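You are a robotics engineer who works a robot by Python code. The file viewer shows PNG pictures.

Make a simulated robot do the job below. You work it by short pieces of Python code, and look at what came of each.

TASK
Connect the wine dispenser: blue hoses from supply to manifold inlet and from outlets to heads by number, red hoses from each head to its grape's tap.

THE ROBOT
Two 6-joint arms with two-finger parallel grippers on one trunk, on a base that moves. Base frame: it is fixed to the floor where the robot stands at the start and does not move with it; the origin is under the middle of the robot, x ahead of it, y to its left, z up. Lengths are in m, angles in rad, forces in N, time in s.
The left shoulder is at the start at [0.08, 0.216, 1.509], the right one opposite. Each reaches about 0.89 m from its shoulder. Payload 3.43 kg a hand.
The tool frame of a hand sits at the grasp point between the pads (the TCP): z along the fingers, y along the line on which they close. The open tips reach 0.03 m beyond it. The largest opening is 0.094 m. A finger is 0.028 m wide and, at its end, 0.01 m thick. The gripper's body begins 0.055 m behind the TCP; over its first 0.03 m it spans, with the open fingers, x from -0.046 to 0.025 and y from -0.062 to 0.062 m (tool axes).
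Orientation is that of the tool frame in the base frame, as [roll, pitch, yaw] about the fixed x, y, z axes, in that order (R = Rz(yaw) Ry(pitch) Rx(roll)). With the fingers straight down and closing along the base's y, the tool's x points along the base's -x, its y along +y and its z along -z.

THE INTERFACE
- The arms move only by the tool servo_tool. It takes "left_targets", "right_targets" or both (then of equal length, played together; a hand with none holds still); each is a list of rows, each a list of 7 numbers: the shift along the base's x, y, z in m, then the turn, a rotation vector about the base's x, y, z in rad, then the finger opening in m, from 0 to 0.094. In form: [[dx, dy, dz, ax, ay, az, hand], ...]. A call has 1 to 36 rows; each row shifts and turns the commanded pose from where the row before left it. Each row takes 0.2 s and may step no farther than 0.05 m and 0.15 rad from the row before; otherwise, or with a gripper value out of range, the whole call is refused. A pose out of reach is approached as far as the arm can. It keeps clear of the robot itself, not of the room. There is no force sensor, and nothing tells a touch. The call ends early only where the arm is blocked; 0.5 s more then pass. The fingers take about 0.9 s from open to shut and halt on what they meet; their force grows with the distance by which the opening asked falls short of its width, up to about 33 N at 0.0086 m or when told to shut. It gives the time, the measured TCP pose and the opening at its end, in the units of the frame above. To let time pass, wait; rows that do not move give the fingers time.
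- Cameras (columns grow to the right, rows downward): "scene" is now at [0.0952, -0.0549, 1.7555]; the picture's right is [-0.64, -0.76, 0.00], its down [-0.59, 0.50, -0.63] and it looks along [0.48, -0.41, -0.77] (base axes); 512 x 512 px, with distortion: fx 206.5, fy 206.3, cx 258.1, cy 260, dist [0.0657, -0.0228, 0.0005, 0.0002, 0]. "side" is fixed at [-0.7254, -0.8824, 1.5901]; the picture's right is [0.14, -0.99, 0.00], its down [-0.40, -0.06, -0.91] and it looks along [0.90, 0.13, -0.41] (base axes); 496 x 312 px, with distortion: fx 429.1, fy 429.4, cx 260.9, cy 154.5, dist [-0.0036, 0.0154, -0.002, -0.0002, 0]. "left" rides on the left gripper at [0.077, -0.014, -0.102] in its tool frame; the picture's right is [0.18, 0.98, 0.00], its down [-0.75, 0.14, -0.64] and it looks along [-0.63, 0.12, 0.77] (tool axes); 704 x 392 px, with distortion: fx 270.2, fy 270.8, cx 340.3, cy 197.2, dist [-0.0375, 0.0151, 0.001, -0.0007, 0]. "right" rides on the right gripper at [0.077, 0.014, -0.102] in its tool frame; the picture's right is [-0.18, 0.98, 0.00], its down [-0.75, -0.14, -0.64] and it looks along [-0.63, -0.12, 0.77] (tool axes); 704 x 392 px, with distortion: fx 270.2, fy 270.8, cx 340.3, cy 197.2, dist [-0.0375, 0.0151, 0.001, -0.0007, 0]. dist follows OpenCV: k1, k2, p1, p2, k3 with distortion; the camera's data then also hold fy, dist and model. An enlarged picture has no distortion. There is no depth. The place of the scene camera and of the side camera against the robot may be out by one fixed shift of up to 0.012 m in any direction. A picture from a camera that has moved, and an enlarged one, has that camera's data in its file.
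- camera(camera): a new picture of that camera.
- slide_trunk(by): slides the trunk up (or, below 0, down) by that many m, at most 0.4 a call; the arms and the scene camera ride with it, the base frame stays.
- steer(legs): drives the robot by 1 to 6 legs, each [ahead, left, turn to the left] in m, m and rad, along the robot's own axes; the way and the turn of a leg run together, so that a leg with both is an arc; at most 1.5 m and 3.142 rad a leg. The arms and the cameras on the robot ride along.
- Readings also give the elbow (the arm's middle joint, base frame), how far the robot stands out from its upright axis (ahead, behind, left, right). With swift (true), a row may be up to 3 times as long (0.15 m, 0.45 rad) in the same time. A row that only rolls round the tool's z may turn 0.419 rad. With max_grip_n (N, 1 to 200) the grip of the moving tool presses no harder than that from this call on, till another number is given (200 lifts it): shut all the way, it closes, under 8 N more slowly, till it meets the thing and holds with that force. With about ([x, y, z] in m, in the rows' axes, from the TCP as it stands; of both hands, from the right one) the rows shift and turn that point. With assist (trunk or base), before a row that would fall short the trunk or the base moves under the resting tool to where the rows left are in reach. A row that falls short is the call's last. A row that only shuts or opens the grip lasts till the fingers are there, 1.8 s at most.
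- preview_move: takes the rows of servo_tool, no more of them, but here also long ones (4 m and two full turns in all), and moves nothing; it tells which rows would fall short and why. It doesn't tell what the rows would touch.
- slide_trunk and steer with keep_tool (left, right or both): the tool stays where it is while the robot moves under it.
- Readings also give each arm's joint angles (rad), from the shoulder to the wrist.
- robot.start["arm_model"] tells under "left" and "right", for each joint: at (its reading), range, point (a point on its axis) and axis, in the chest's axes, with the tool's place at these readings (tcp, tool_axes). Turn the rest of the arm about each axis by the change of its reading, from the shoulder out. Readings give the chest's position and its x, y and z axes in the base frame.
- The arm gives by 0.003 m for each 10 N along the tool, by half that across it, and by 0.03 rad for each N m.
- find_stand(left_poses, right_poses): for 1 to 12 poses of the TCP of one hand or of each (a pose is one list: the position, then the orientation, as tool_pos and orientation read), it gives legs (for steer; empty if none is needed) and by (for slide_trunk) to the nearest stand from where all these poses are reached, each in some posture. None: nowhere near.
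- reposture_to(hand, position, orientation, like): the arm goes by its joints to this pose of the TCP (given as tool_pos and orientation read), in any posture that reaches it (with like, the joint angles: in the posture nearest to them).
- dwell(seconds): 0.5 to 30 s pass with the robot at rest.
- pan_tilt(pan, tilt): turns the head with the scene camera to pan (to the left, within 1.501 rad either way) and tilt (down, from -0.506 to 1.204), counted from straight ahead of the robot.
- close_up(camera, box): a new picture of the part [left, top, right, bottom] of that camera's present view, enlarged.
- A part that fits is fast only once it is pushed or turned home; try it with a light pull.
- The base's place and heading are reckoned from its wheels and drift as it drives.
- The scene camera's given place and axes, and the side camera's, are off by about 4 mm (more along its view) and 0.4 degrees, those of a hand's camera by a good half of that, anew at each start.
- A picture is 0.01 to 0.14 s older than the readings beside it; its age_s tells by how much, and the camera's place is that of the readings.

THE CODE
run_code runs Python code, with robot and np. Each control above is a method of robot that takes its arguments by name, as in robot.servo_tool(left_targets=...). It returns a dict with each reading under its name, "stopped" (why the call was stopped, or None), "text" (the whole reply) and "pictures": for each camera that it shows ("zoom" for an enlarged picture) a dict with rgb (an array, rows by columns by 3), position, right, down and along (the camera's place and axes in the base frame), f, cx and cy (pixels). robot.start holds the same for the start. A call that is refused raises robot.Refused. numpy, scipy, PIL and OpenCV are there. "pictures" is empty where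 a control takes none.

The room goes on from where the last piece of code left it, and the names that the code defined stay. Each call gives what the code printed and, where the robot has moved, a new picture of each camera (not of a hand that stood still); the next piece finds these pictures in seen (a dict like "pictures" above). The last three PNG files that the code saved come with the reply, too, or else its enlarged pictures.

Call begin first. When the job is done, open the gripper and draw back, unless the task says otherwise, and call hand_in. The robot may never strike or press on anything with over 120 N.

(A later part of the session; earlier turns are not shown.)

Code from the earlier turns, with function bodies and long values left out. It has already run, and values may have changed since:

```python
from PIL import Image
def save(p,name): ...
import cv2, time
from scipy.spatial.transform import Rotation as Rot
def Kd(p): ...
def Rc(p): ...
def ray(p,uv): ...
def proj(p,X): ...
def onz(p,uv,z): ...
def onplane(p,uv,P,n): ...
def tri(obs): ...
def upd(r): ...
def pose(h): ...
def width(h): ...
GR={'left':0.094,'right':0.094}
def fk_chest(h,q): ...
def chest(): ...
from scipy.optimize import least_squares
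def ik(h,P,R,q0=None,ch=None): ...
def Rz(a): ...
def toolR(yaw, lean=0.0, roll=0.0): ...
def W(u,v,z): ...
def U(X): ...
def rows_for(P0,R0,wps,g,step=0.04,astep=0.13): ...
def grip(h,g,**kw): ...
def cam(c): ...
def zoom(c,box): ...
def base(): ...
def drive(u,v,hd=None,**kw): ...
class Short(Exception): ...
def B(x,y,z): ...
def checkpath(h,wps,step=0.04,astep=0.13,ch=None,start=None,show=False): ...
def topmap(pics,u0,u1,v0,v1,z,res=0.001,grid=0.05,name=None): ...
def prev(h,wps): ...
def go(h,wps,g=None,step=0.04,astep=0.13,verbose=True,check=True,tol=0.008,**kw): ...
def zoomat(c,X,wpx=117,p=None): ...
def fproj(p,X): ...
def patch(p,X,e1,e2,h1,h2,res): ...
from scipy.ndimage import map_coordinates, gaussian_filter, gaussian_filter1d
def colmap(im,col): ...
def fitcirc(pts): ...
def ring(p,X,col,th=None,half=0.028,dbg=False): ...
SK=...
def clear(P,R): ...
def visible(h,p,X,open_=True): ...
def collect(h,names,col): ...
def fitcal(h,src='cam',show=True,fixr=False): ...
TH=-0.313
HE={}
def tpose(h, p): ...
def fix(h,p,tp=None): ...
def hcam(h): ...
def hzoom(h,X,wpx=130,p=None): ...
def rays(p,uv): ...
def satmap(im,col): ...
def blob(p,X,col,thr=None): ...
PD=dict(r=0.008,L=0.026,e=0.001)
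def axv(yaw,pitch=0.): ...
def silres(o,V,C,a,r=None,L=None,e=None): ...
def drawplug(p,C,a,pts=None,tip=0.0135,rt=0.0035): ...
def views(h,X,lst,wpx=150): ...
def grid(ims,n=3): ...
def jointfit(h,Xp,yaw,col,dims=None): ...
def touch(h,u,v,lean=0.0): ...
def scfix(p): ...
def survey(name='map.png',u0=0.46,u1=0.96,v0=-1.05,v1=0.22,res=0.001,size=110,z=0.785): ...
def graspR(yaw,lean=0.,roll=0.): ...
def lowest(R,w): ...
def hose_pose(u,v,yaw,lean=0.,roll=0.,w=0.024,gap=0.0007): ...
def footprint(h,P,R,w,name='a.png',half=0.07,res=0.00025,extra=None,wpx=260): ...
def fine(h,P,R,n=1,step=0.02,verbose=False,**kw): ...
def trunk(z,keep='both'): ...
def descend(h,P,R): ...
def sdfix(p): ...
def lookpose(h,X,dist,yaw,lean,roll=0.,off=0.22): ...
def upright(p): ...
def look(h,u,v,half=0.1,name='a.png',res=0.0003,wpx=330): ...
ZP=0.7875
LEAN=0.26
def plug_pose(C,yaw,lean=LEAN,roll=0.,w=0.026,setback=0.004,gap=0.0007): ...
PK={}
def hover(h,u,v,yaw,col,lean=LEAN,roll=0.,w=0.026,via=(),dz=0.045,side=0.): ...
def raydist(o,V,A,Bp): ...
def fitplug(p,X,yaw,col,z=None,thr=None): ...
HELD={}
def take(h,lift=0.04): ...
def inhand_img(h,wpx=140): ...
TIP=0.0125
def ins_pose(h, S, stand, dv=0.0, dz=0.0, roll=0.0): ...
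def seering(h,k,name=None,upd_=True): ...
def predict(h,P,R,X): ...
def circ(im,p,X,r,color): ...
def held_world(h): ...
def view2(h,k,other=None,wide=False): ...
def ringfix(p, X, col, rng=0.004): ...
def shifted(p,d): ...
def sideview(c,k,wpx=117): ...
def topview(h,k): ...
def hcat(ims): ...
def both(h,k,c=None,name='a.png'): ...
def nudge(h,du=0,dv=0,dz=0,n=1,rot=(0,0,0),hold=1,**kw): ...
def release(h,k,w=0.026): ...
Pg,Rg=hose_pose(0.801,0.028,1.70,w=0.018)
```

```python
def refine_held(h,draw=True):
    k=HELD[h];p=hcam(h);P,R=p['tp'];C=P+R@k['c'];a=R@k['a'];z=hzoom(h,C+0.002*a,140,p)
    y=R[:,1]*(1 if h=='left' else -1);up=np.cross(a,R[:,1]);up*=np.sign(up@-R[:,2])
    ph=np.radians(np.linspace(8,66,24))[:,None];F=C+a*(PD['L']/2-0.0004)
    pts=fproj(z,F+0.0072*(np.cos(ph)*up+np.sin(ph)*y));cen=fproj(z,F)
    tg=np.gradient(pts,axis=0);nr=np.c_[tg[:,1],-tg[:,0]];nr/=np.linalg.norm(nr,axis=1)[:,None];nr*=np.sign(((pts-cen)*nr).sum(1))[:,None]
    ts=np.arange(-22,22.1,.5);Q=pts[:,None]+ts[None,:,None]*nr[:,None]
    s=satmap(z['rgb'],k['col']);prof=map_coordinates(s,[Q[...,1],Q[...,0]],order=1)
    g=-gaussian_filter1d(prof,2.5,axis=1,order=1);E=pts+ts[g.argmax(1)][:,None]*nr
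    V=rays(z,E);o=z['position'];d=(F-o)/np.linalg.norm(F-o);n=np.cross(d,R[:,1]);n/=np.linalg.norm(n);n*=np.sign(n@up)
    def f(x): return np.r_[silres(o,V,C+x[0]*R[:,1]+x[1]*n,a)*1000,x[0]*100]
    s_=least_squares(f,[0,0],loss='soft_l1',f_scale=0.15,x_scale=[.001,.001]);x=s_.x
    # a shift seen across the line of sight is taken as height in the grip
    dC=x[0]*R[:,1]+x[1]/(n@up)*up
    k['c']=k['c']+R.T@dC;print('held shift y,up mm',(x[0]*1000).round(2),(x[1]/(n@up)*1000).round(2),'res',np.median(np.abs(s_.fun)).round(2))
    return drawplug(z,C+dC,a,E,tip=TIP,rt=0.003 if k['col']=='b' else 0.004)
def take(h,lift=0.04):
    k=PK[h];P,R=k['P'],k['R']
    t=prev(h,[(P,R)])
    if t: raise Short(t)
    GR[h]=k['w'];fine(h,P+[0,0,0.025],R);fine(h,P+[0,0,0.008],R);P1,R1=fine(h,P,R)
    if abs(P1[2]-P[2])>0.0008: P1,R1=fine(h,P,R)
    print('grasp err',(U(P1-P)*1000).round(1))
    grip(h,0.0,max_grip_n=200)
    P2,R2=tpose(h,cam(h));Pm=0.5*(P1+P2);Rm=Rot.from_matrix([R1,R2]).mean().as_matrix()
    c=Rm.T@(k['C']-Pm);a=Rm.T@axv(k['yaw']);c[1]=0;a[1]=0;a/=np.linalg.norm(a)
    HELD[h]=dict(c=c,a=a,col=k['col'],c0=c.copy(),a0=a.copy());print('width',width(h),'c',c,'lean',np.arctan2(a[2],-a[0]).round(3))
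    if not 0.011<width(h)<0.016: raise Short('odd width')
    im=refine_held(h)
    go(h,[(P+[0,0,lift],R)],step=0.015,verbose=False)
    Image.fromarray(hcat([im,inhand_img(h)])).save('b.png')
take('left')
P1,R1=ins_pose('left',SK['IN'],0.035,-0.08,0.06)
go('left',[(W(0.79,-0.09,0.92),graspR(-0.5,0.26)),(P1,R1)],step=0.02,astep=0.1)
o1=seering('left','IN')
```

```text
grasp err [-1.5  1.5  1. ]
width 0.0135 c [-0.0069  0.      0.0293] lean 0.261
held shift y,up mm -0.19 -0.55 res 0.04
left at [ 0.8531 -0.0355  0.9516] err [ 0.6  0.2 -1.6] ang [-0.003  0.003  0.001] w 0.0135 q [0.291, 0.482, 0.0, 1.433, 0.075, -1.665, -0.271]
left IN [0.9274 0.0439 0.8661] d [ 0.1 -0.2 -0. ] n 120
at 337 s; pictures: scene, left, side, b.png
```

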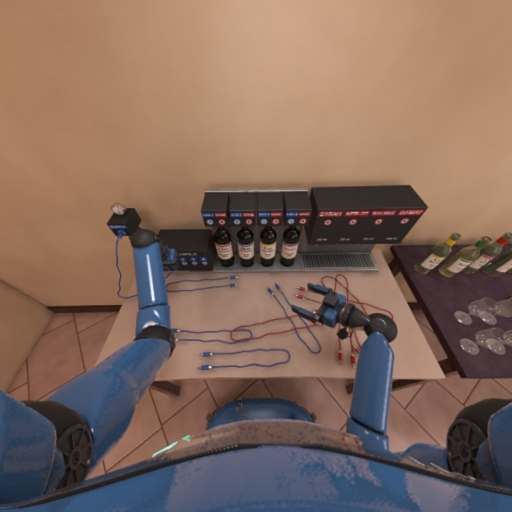

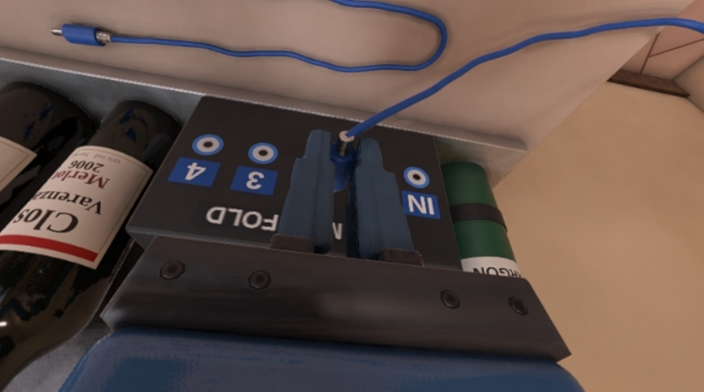

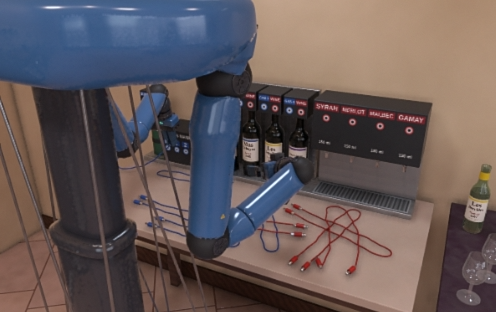

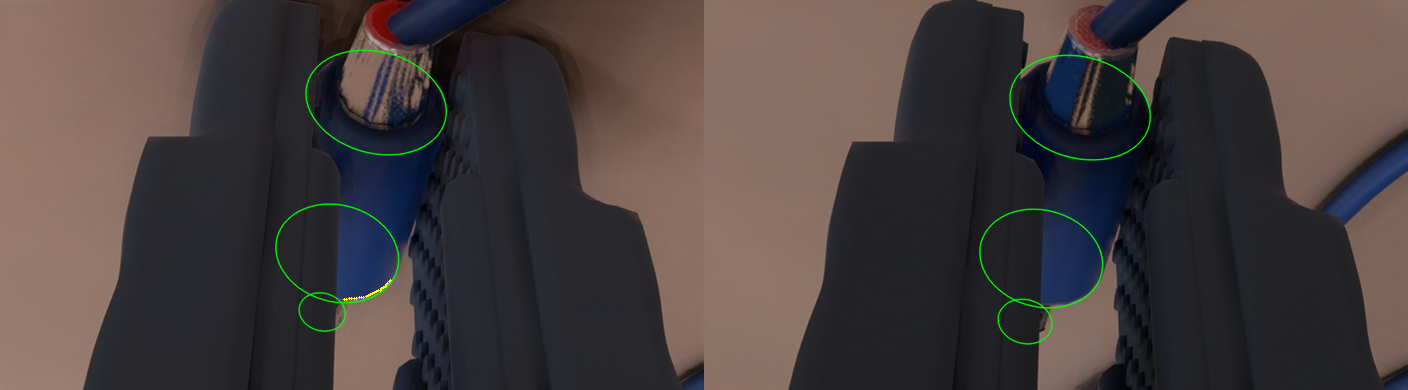

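```python
def bias(h,d):
    k=HELD[h];v=HE[h]['mt']-(k['c']+0.013*k['a']);k['c']=k['c']+d*v/np.linalg.norm(v)
bias('left',0.0023)
SK['IN']=o1['S']
def standoff(h,k,stand=0.008):
    P1,R1=ins_pose(h,SK[k],0.03);P2,R2=ins_pose(h,SK[k],stand)
    t=prev(h,[(P1,R1),(ins_pose(h,SK[k],-0.022)[0],R1)])
    if t: raise Short(t)
    go(h,[(P1,R1)],step=0.025,verbose=False);fine(h,P2,R2,n=2,step=0.012,verbose=True)
standoff('left','IN')
Pl,Rl=lookpose('right',SK['IN']-W(0.02,0,0),0.50,1.12,1.25);print(U(Pl),clear(Pl,Rl))
go('right',[(Pl,Rl)])
both('left','IN','right')
```

```text
fine err [ 0.6 -0.3 -1.4] [ 0.005  0.002 -0.008]
[ 0.7568 -0.3012  0.957 ] (np.float64(0.09784262982137382), np.float64(0.1089528261979873))
right at [ 0.7593 -0.304   0.9563] err [ 2.5 -2.7 -0.7] ang [ 0.001  0.003 -0.005] w 0.0938 q [-0.353, 0.087, 0.0, 1.59, 1.037, -0.864, -1.122]
left ring shift [0.  0.3 0.1] score 28.9 tip-ring mm [-7.4 -1.3 -2.2]
right ring shift [-0.  -2.  -0.4] score 56.3
at 343 s; pictures: scene, right, left, side, a.png
```

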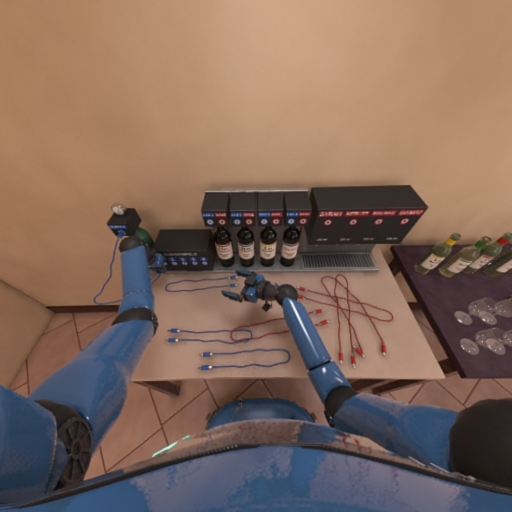

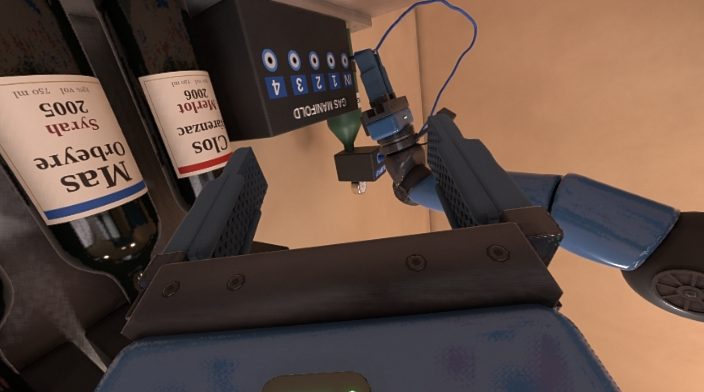

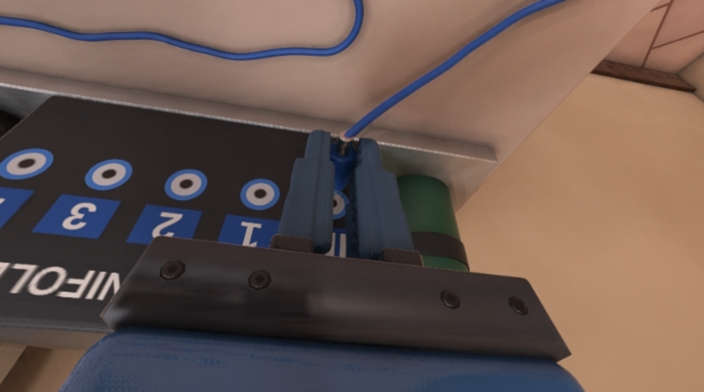

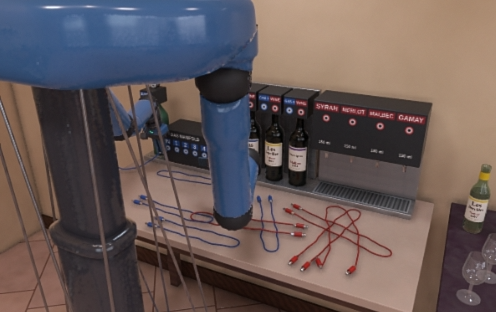

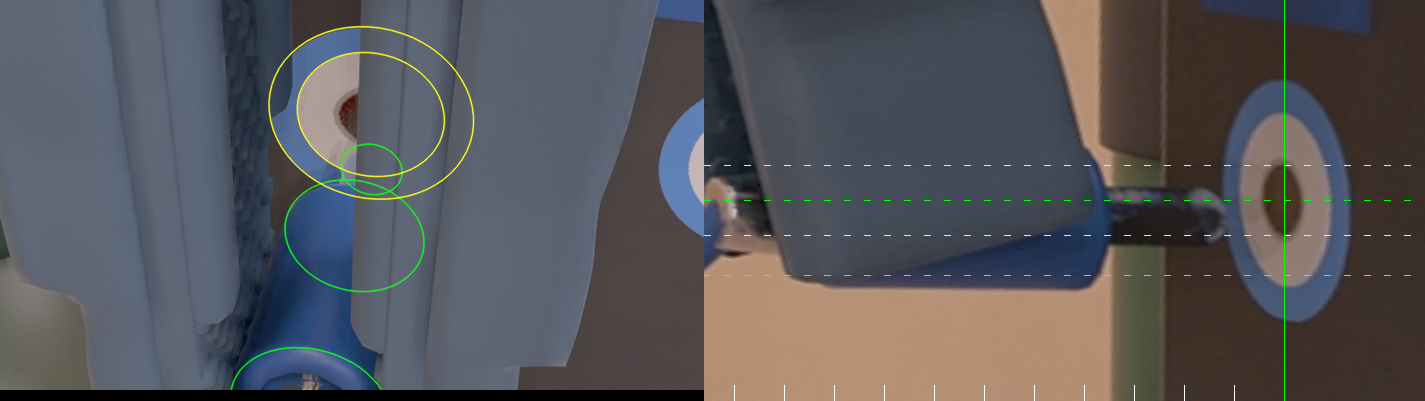

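```python
import io,contextlib
def quiet(f,*a,**k):
    with contextlib.redirect_stdout(io.StringIO()): return f(*a,**k)
def align(h,k,zb=0.,ub=-3.5,n=4):
    for i in range(n):
        _,off,_=quiet(topview,h,k);e=np.array([ub-off[0],-off[1],zb-off[2]]);print('align',off.round(1))
        if abs(e[0])<1.5 and abs(e[1])<0.5 and abs(e[2])<0.6: return off
        nudge(h,*(e*(1 if i==0 else 0.8)))
    return quiet(topview,h,k)[1]
align('left','IN',zb=-0.5)
both('left','IN','right')
```

```text
align [-7.4 -1.2 -2.2]
align [-5.  -0.   0.8]
align [-2.7  0.2 -1.5]
align [-3.7 -0.6 -0.1]
left ring shift [0.  1.2 0.7] score 26.9 tip-ring mm [-3.2  0.1 -1.4]
right ring shift [-0.  -2.3  0.2] score 54.5
at 345 s; pictures: scene, left, side, a.png
```

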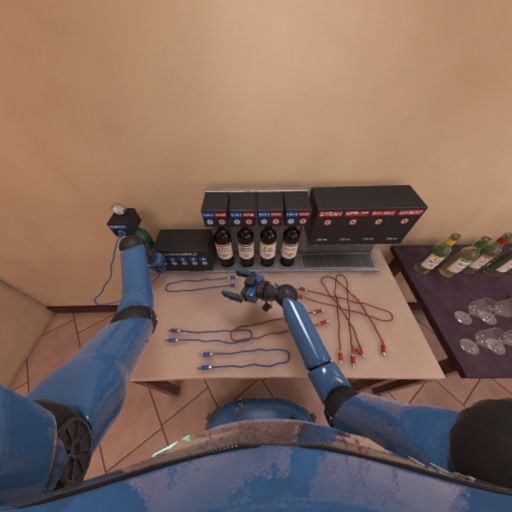

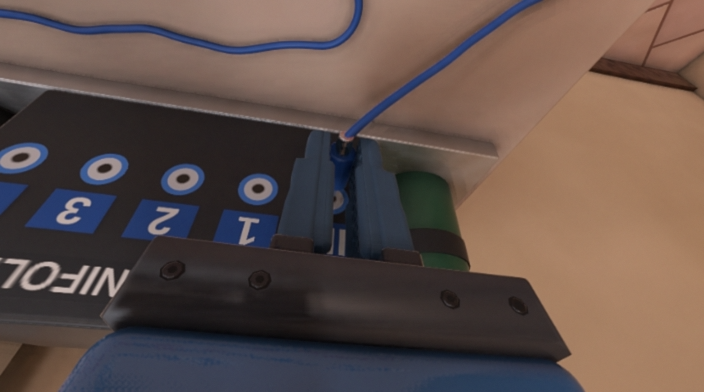

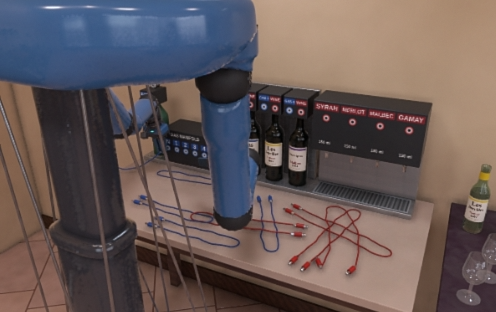

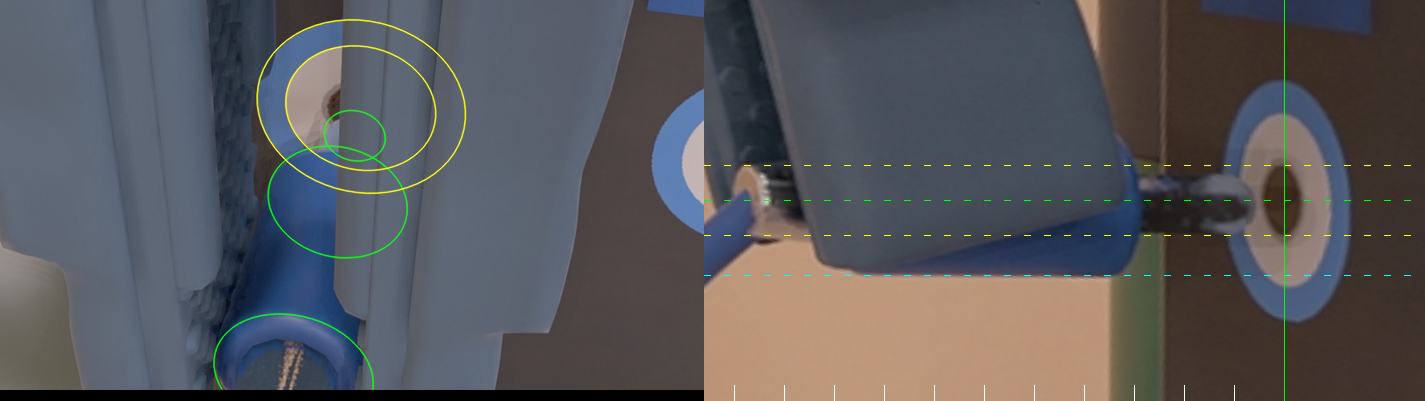

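```python
def depth(h,k):
    im,off,X=quiet(topview,h,k);return off[0]+1.19*off[2],off,im
def push(h,k,c=None,first=7.,maxlag=11.5):
    d0,off,_=depth(h,k);u0=off[0];cmd=0;R0=tpose(h,cam(h))[1];last=None;ims=[]
    for i,du in enumerate([first,5,4,3,3,2,2,2,2]):
        nudge(h,du,0,0,n=2,hold=1);cmd+=du
        d,off,im=depth(h,k);lag=cmd-(off[0]-u0);pit=U(Rot.from_matrix(tpose(h,cam(h))[1]@R0.T).as_rotvec())[1]
        print('cmd %.0f depth %.1f off %s lag %.1f pitch %.3f w %.4f'%(cmd,d,off.round(1),lag,pit,width(h)))
        if i==0:
            ims.append(hcat([im]+([quiet(sideview,c,k)] if c else [])))
            if lag>3.5: print('NOT ENTERING');break
        if last is not None and d>10.8 and d-last<0.45: break
        if lag>maxlag: print('LAG LIMIT');break
        last=d
    if i>0: ims.append(hcat([im]+([quiet(sideview,c,k)] if c else [])))
    Image.fromarray(np.vstack(ims)).save('a.png');HELD[h]['lag']=lag
push('left','IN','right')
```

```text
cmd 7 depth 2.2 off [ 3.3  0.2 -0.9] lag 0.5 pitch -0.000 w 0.0135
cmd 12 depth 6.3 off [ 7.2 -0.  -0.8] lag 1.6 pitch 0.003 w 0.0135
cmd 16 depth 7.5 off [ 8.2 -0.  -0.6] lag 4.6 pitch 0.005 w 0.0135
cmd 19 depth 8.4 off [ 9.9  0.1 -1.2] lag 6.0 pitch 0.005 w 0.0135
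cmd 22 depth 12.0 off [12.6 -0.1 -0.5] lag 6.2 pitch 0.009 w 0.0134
cmd 24 depth 13.0 off [13.7 -0.1 -0.6] lag 7.1 pitch 0.010 w 0.0134
cmd 26 depth 12.9 off [13.6 -0.1 -0.6] lag 9.2 pitch 0.013 w 0.0134
at 350 s; pictures: scene, left, side, a.png
```

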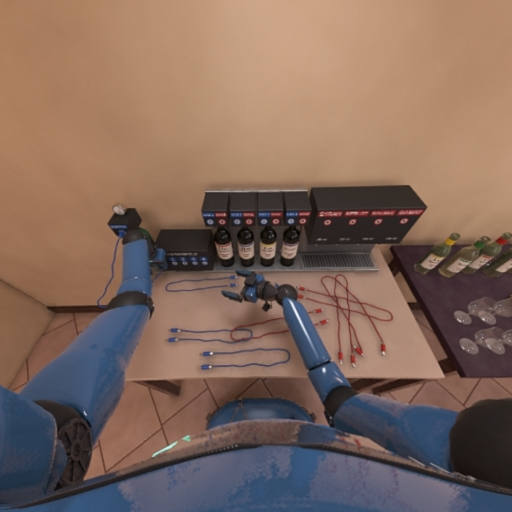

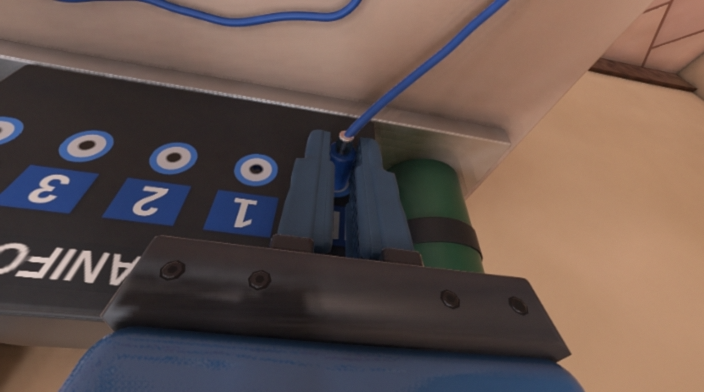

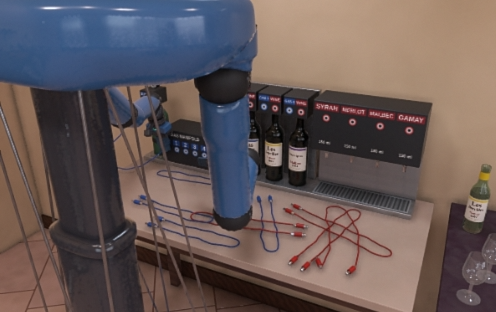

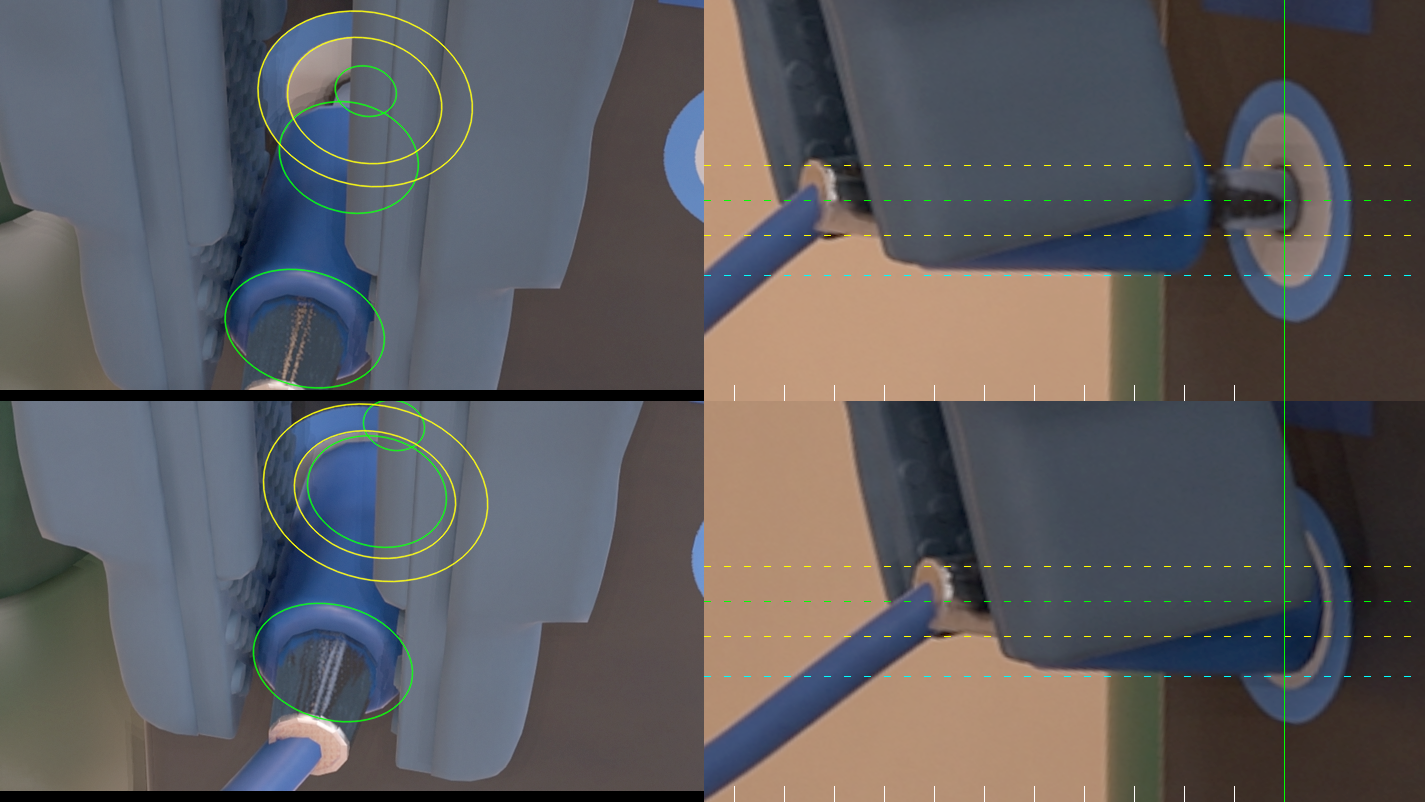

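```python
def tug(h,k,pull=2.5):
    lag=HELD[h]['lag'];d0=depth(h,k)[0]
    nudge(h,-(lag+pull),0,0,n=3,hold=2);d1=depth(h,k)[0]
    nudge(h,pull,0,0,hold=1);d2=depth(h,k)[0]
    print('tug: depth home %.1f pulled %.1f neutral %.1f'%(d0,d1,d2));return d1>d0-1.0
print(tug('left','IN'))
grip('left',0.026)
z=hzoom('right',W(0.85,0.07,0.96),330);Image.fromarray(upright(z)).save('a.png')
z=zoomat('scene',W(0.82,0.1,0.93),110);save(z,'b.png')
```

```text
tug: depth home 12.9 pulled 13.5 neutral 13.4
True
at 353 s; pictures: scene, left, side, a.png, b.png
```

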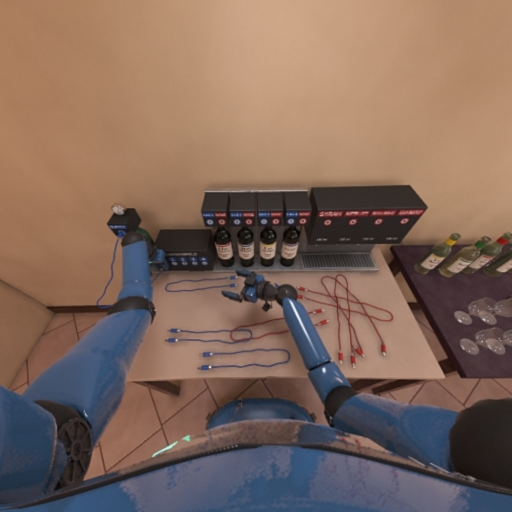

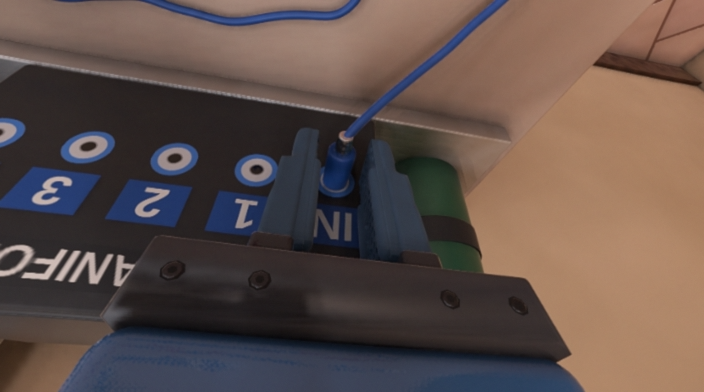

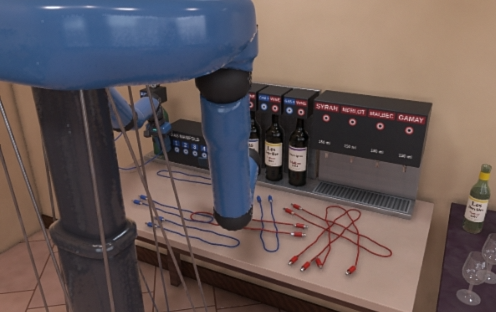

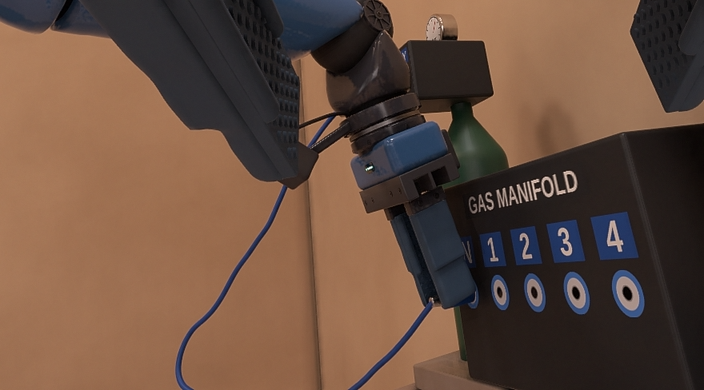

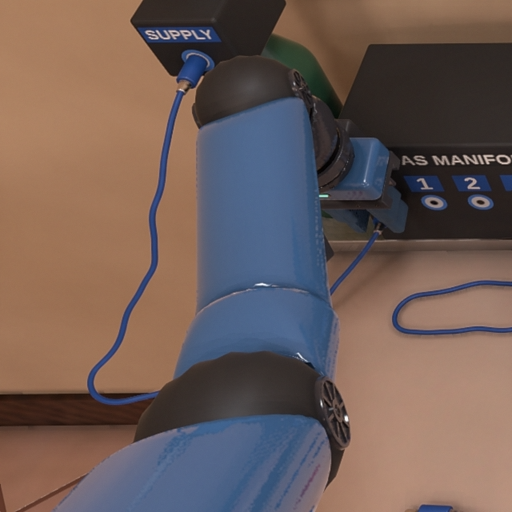

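```python
P,R=pose('left')
go('left',[(P+W(-0.008,0,0.025),R,0.012),(P+W(-0.05,-0.02,0.06),R),(W(0.76,-0.08,0.97),graspR(0,0.3))],step=0.02,verbose=False)
im=sideview('right','IN')
p=hcam('right');z=hzoom('right',W(0.94,-0.2,0.86),300,p)
b=z['rgb'].copy()
for u,cl in((0.945,(0,255,0)),(0.955,(255,255,0)),(0.965,(255,0,0))):
    t=np.linspace(0,2*np.pi,50)
    q=fproj(z,np.array([W(u+0.037-0.037*np.cos(a),-0.2325+0.037*np.sin(a),0.88) for a in t]));cv2.polylines(b,[np.round(q).astype(np.int32)],True,cl,1)
Image.fromarray(hcat([im,b[::-1,::-1]])).save('a.png')
go('right',[(W(0.70,-0.55,0.98),graspR(0.9,1.0))])
go('left',[(W(0.80,-0.2,0.90),graspR(-1.2,0.1,0.3))])
look('left',0.89,-0.25,0.07,name='b.png')
```

```text
right ring shift [-0.  -2.1  0.5] score 42.3
right at [ 0.6991 -0.5467  0.9808] err [-0.9  3.3  0.8] ang [-0.004 -0.004  0.007] w 0.0938 q [0.241, -0.152, 0.0, 2.068, 0.89, -1.426, -1.054]
left at [ 0.8    -0.2034  0.8996] err [-0.  -3.4 -0.4] ang [-0.003 -0.006 -0.002] w 0.0254 q [-0.054, 0.211, 0.0, 1.66, -0.031, -1.552, -1.162]
at 361 s; pictures: scene, right, left, side, a.png, b.png
```

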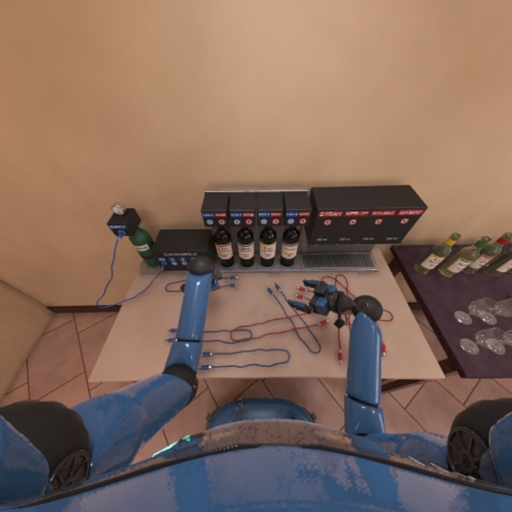

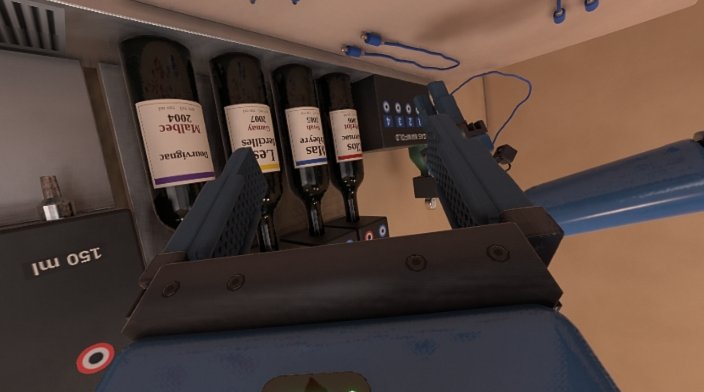

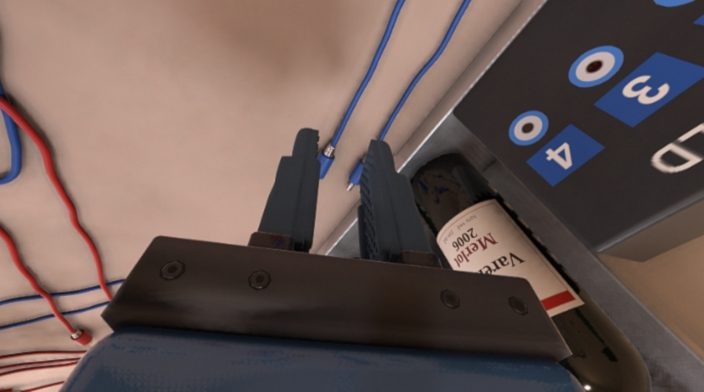

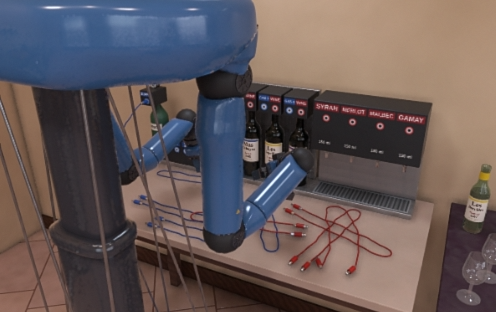

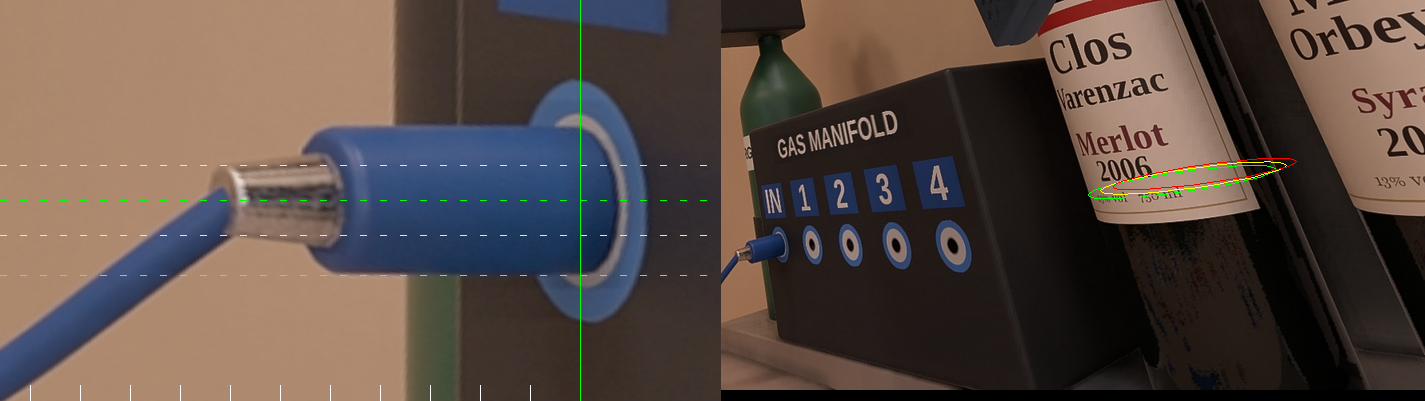

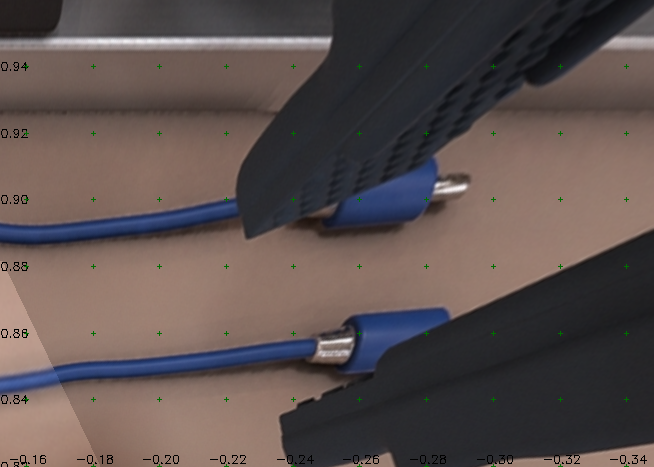

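```python
ZO={'left':0.0012,'right':0.0}
def plug_pose(C,yaw,lean=LEAN,roll=0.,w=0.026,setback=0.004,gap=0.0005):
    R=toolR(yaw,lean,roll);a=axv(yaw)
    n=np.cross(R[:,1],a);n*=np.sign(n[2])
    P=C+(PD['L']/2-setback)*a-R@np.array([-0.014,0,0.03])
    P=P+n*((C[2]-0.0075+gap-lowest(R,w))-P[2])/n[2]
    return P,R
def hover(h,u,v,yaw,col,lean=LEAN,roll=0.,w=0.026,via=(),dz=0.045,side=0.,setback=0.004):
    zp=ZP+ZO[h];X=W(u,v,zp);P,R=plug_pose(X,TH+yaw,lean,roll,w)
    n=Rz(TH+yaw)@np.array([0,-np.sin(roll),np.cos(roll)])
    go(h,list(via)+[(P+dz*n,R)],g=max(w,0.03),verbose=False)
    z=hzoom(h,X,140);o=fitplug(z,X,TH+yaw,col,z=zp)
    C=o['C'];P,R=plug_pose(C,o['yaw'],lean,roll,w,setback);P=P+side*R[:,1]
    PK[h]=dict(C=C,yaw=o['yaw'],P=P,R=R,w=w,col=col,lean=lean,roll=roll,n=n)
    print('plug',U(C),round(o['yaw']-TH,3),'med',round(o['med'],3),'reach',prev(h,[(P,R)]),'c',R.T@(C-P))
    a=drawplug(z,C,axv(o['yaw']),o['pts']);b=footprint(h,P,R,w,name=None,half=0.049)
    b=cv2.resize(b,(a.shape[0],a.shape[0]));Image.fromarray(np.hstack([a,b])).save('a.png')
hover('left',0.901,-0.265,-1.47,'b',lean=0.0,roll=0.2,w=0.023,dz=0.04,setback=0.0)
```

```text
plug [ 0.8989 -0.2622  0.7887] -1.482 med 0.113 reach None c [-0.001  -0.      0.0272]
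at 362 s; pictures: scene, left, side, a.png
```

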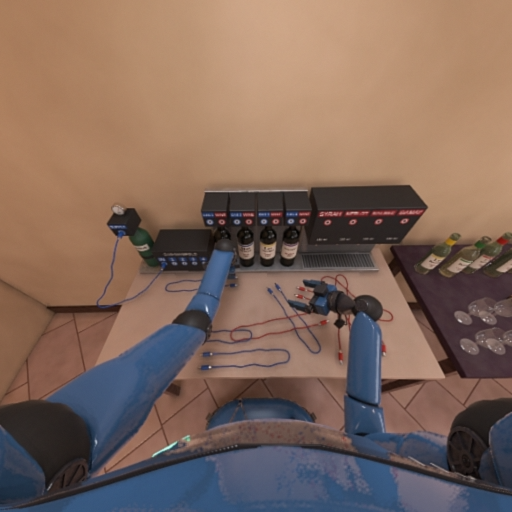

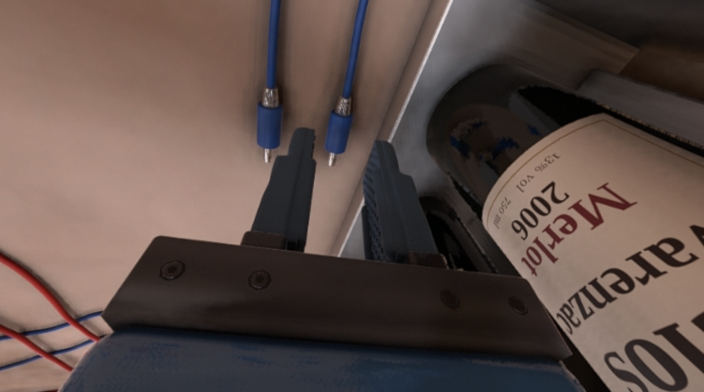

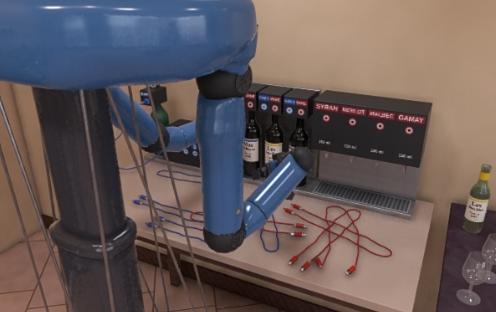

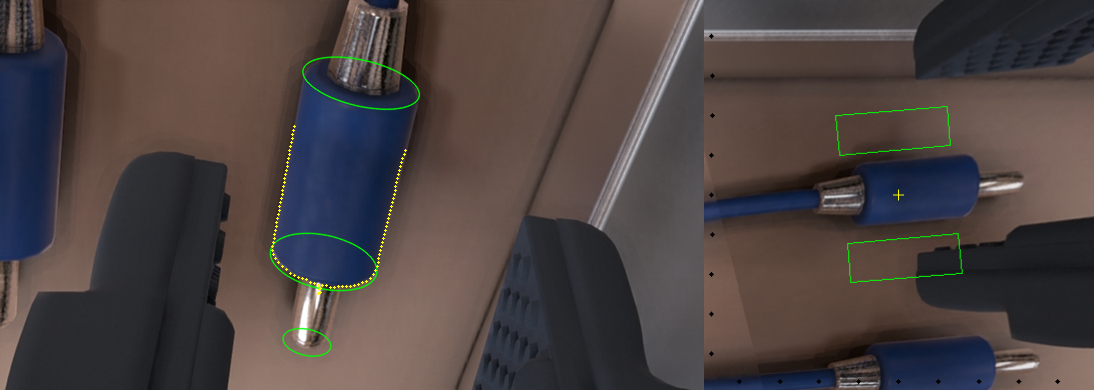

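```python
def take(h,lift=0.04,refine=True):
    k=PK[h];P,R,n=k['P'],k['R'],k['n']
    t=prev(h,[(P,R)])
    if t: raise Short(t)
    GR[h]=k['w'];fine(h,P+0.025*n,R);fine(h,P+0.007*n,R);P1,R1=fine(h,P,R)
    if abs(P1[2]-P[2])>0.0009: P1,R1=fine(h,P,R)
    print('grasp err',(U(P1-P)*1000).round(1))
    grip(h,0.0,max_grip_n=200)
    P2,R2=tpose(h,cam(h));Pm=0.5*(P1+P2);Rm=Rot.from_matrix([R1,R2]).mean().as_matrix()
    c=Rm.T@(k['C']-Pm);a=Rm.T@axv(k['yaw']);c[1]=0;a[1]=0;a/=np.linalg.norm(a)
    HELD[h]=dict(c=c,a=a,col=k['col'],c0=c.copy(),a0=a.copy());print('width',width(h),'c',c,'lean',np.arctan2(a[2],-a[0]).round(3))
    if not 0.011<width(h)<0.016: raise Short('odd width')
    if refine: im=refine_held(h)
    go(h,[(P+lift*n,R)],step=0.015,verbose=False)
    if refine: Image.fromarray(hcat([im,inhand_img(h)])).save('b.png')
def place(h,u,v,yaw,via=(),w=0.026):
    k=HELD[h];a=k['a'];R=graspR(yaw,np.arctan2(a[2],-a[0]));P=W(u,v,ZP+ZO[h]+0.001)-R@k['c']
    go(h,list(via)+[(P+[0,0,0.03],R)],step=0.015,astep=0.08,verbose=False);fine(h,P,R,step=0.012)
    grip(h,w);go(h,[(P+[0,0,0.04],R)],verbose=False)
take('left',0.035,refine=False)
place('left',0.785,-0.27,-1.6)
hover('left',0.785,-0.27,-1.6,'b')
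```

```text
grasp err [ 0.1  1.1 -0.9]
width 0.0134 c [-0.0022  0.      0.0264] lean -0.002
plug [ 0.7841 -0.2703  0.7887] -1.712 med 0.142 reach None c [-0.0053 -0.      0.0279]
at 373 s; pictures: scene, left, side, a.png
```

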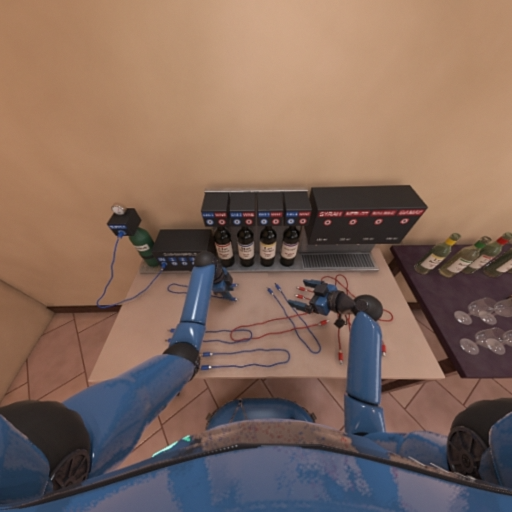

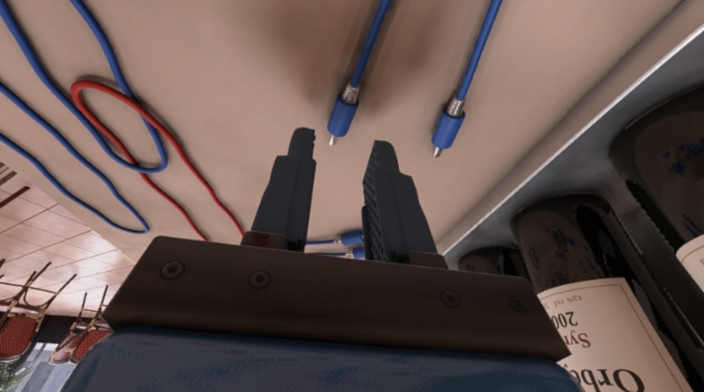

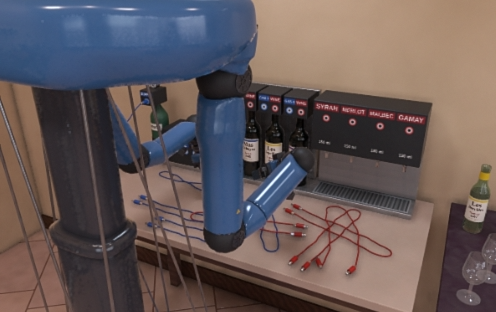

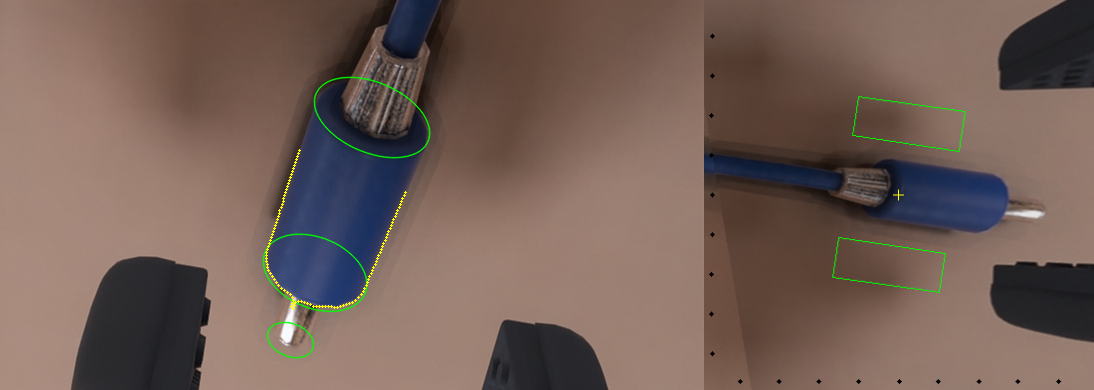

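```python
def ringpose(h,k,side=None):
    s=side if side is not None else (-1 if h=='left' else 1)
    return ins_pose(h,SK[k],0.035,0.08*s,0.06)
def measure(h,k,via=(),side=None):
    go(h,list(via)+[ringpose(h,k,side)],step=0.02,astep=0.1,verbose=False)
    o=seering(h,k)
    if o is not None and o['n']>70 and np.linalg.norm(o['S']-SK[k])<0.008: SK[k]=o['S']
    else: print('ring not updated')
def observe(c,k,dist=0.48,yaw=1.12,lean=1.25,via=()):
    Pl,Rl=lookpose(c,SK[k]-W(0.02,0,0),dist,yaw,lean);cl=clear(Pl,Rl);print('observer',U(Pl),np.round(cl,3))
    if cl[0]<0.03 or cl[1]<0.05: raise Short('observer too near')
    go(c,list(via)+[(Pl,Rl)],g=0.094,verbose=False)
def align(h,k,zb=0.,ub=-4.,n=3):
    # height from the line of sight, with the stand-off averaged over the commanded steps
    us=[];cum=0
    for i in range(n+1):
        _,off,_=quiet(topview,h,k);us.append(off[0]-cum);u=np.mean(us)+cum;z=off[2]+(off[0]-u)/1.19
        e=np.array([ub-u,-off[1],zb-z]);print('align',off.round(1),'z',round(z,1))
        if i==n or(abs(e[0])<1.5 and abs(e[1])<0.5 and abs(e[2])<0.6): return off
        if abs(e[0])<1.5: e[0]=0
        nudge(h,*e);cum+=e[0]
take('left')
measure('left','m4',via=[(W(0.80,-0.25,0.94),graspR(-0.9,0.26))])
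standoff('left','m4')
observe('right','m4')
align('left','m4')
both('left','m4','right')
```

```text
grasp err [ 0.7 -0.4  0.3]
width 0.0133 c [-0.0046  0.      0.0281] lean 0.263
held shift y,up mm -0.48 -0.54 res 0.04
left m4 [ 0.9278 -0.1393  0.8666] d [ 0.1 -1.9 -0.1] n 120
fine err [-1.4 -0.2  0.1] [ 0.003 -0.002  0.003]
observer [ 0.7659 -0.4666  0.9555] [0.089 0.107]
align [-9.1  0.1  1.1] z 1.1
align [-4.4  0.   1. ] z 0.8
align [-4.1 -0.7 -0.4] z -0.4
align [-2.6  0.3 -0.8] z 0.2
left ring shift [-0.  -0.4  1. ] score 26.8 tip-ring mm [-2.6  0.3 -0.8]
right ring shift [-0.  -4.7 -0.8] score 58.9
at 388 s; pictures: scene, right, left, side, b.png, a.png
```

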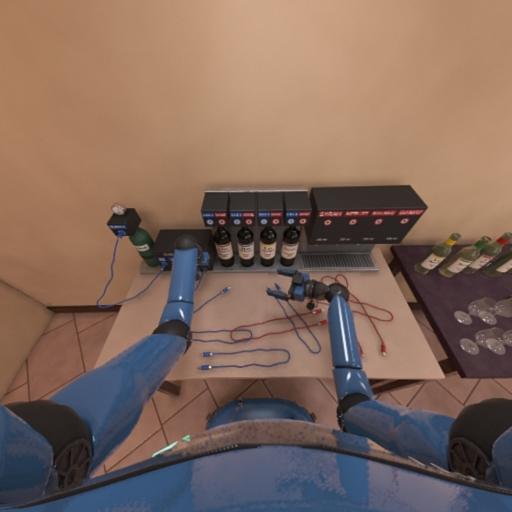

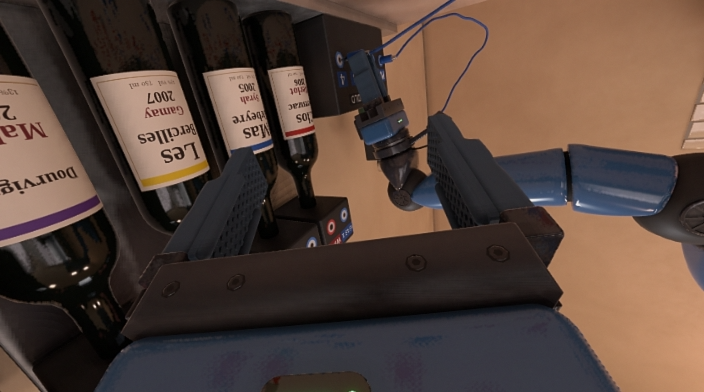

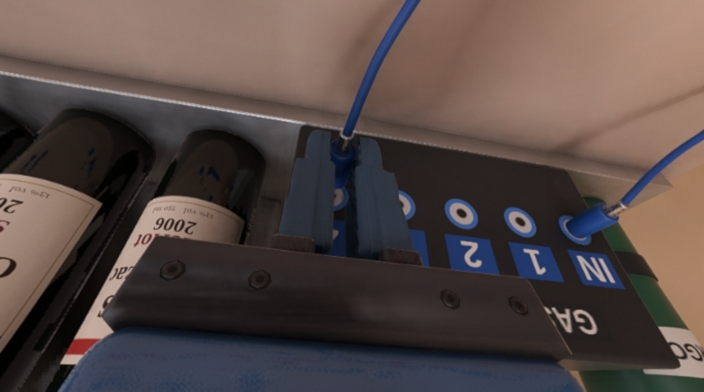

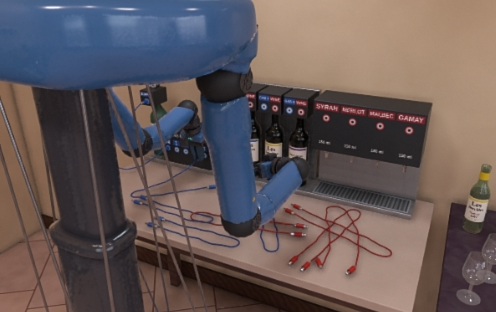

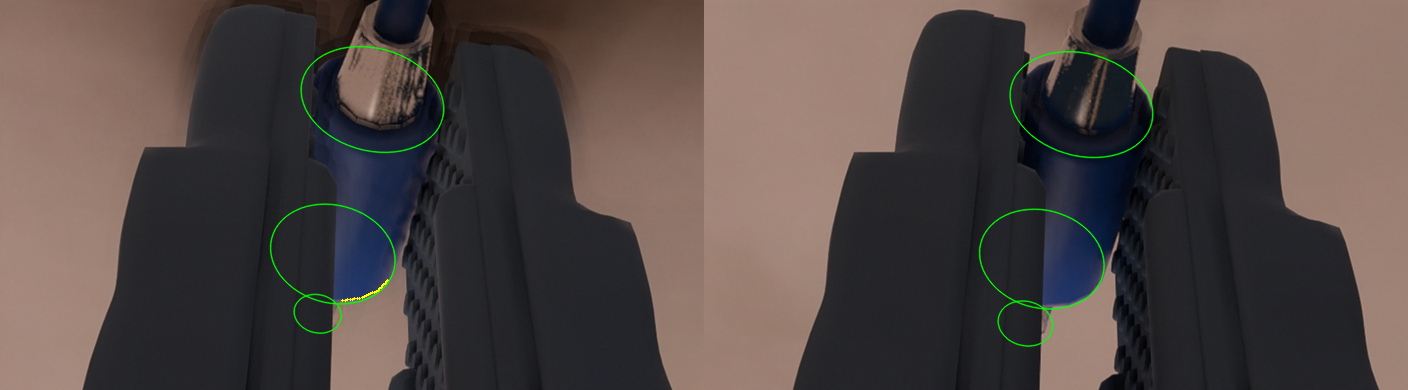

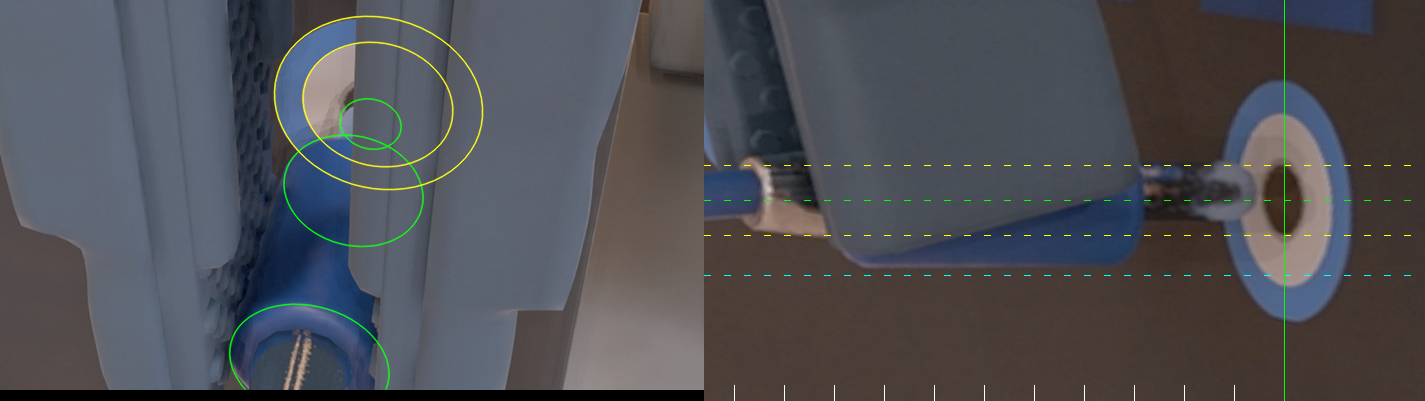

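```python
def push(h,k,c=None,first=7.,maxlag=11.5,dz=0.,dv=0.):
    if dz or dv: nudge(h,0,dv,dz)
    d0,off,_=depth(h,k);u0=off[0];cmd=0;last=None;log=[];ok=False
    for i,du in enumerate([first,5,4,3,3,2,2,2,2]):
        nudge(h,du,0,0,n=2,hold=1);cmd+=du
        d,off,im=depth(h,k);lag=cmd-(off[0]-u0)
        log.append('%.0f:%.1f(lag %.1f)'%(cmd,d,lag))
        if i==0 and lag>3.5: log.append('NOT ENTERING');break
        if i==1 and lag>5.5: log.append('NOT ENTERING');break
        if last is not None and d>10.8 and d-last<0.45: ok=True;break
        if lag>maxlag: log.append('LAG LIMIT');break
        last=d
    print(' '.join(log),'off',off.round(1),'w',width(h));HELD[h]['lag']=lag
    HELD[h]['im']=im
    if not ok: Image.fromarray(hcat([im]+([quiet(sideview,c,k)] if c else []))).save('a.png');raise Short('not home')
def finish(h,k,c=None,dz=0.,dv=0.,w=0.024):
    push(h,k,c,dz=dz,dv=dv)
    if not tug(h,k): both(h,k,c);raise Short('came loose')
    release(h,k,w)
    ims=[HELD[h]['im'][:,200:560]]
    if c: ims.append(quiet(sideview,c,k))
    Image.fromarray(hcat(ims)).save('a.png')
finish('left','m4','right',dz=-0.8)
go('left',[(W(0.74,-0.02,1.02),graspR(0,0.4)),(W(0.64,0.08,1.04),graspR(0,0.5))],verbose=False)
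go('right',[(W(0.68,-0.68,1.0),graspR(0.7,1.0))],verbose=False)
m,_=survey(v0=-0.7)
```

```text
7:1.2(lag 2.4) 12:5.6(lag 1.9) 16:7.3(lag 4.7) 19:8.5(lag 6.7) 22:12.0(lag 5.5) 24:12.9(lag 6.4) 26:12.9(lag 8.9) off [14.5 -0.  -1.3] w 0.0132
tug: depth home 12.9 pulled 13.1 neutral 13.1
at 403 s; pictures: scene, right, left, side, a.png, map.png
```

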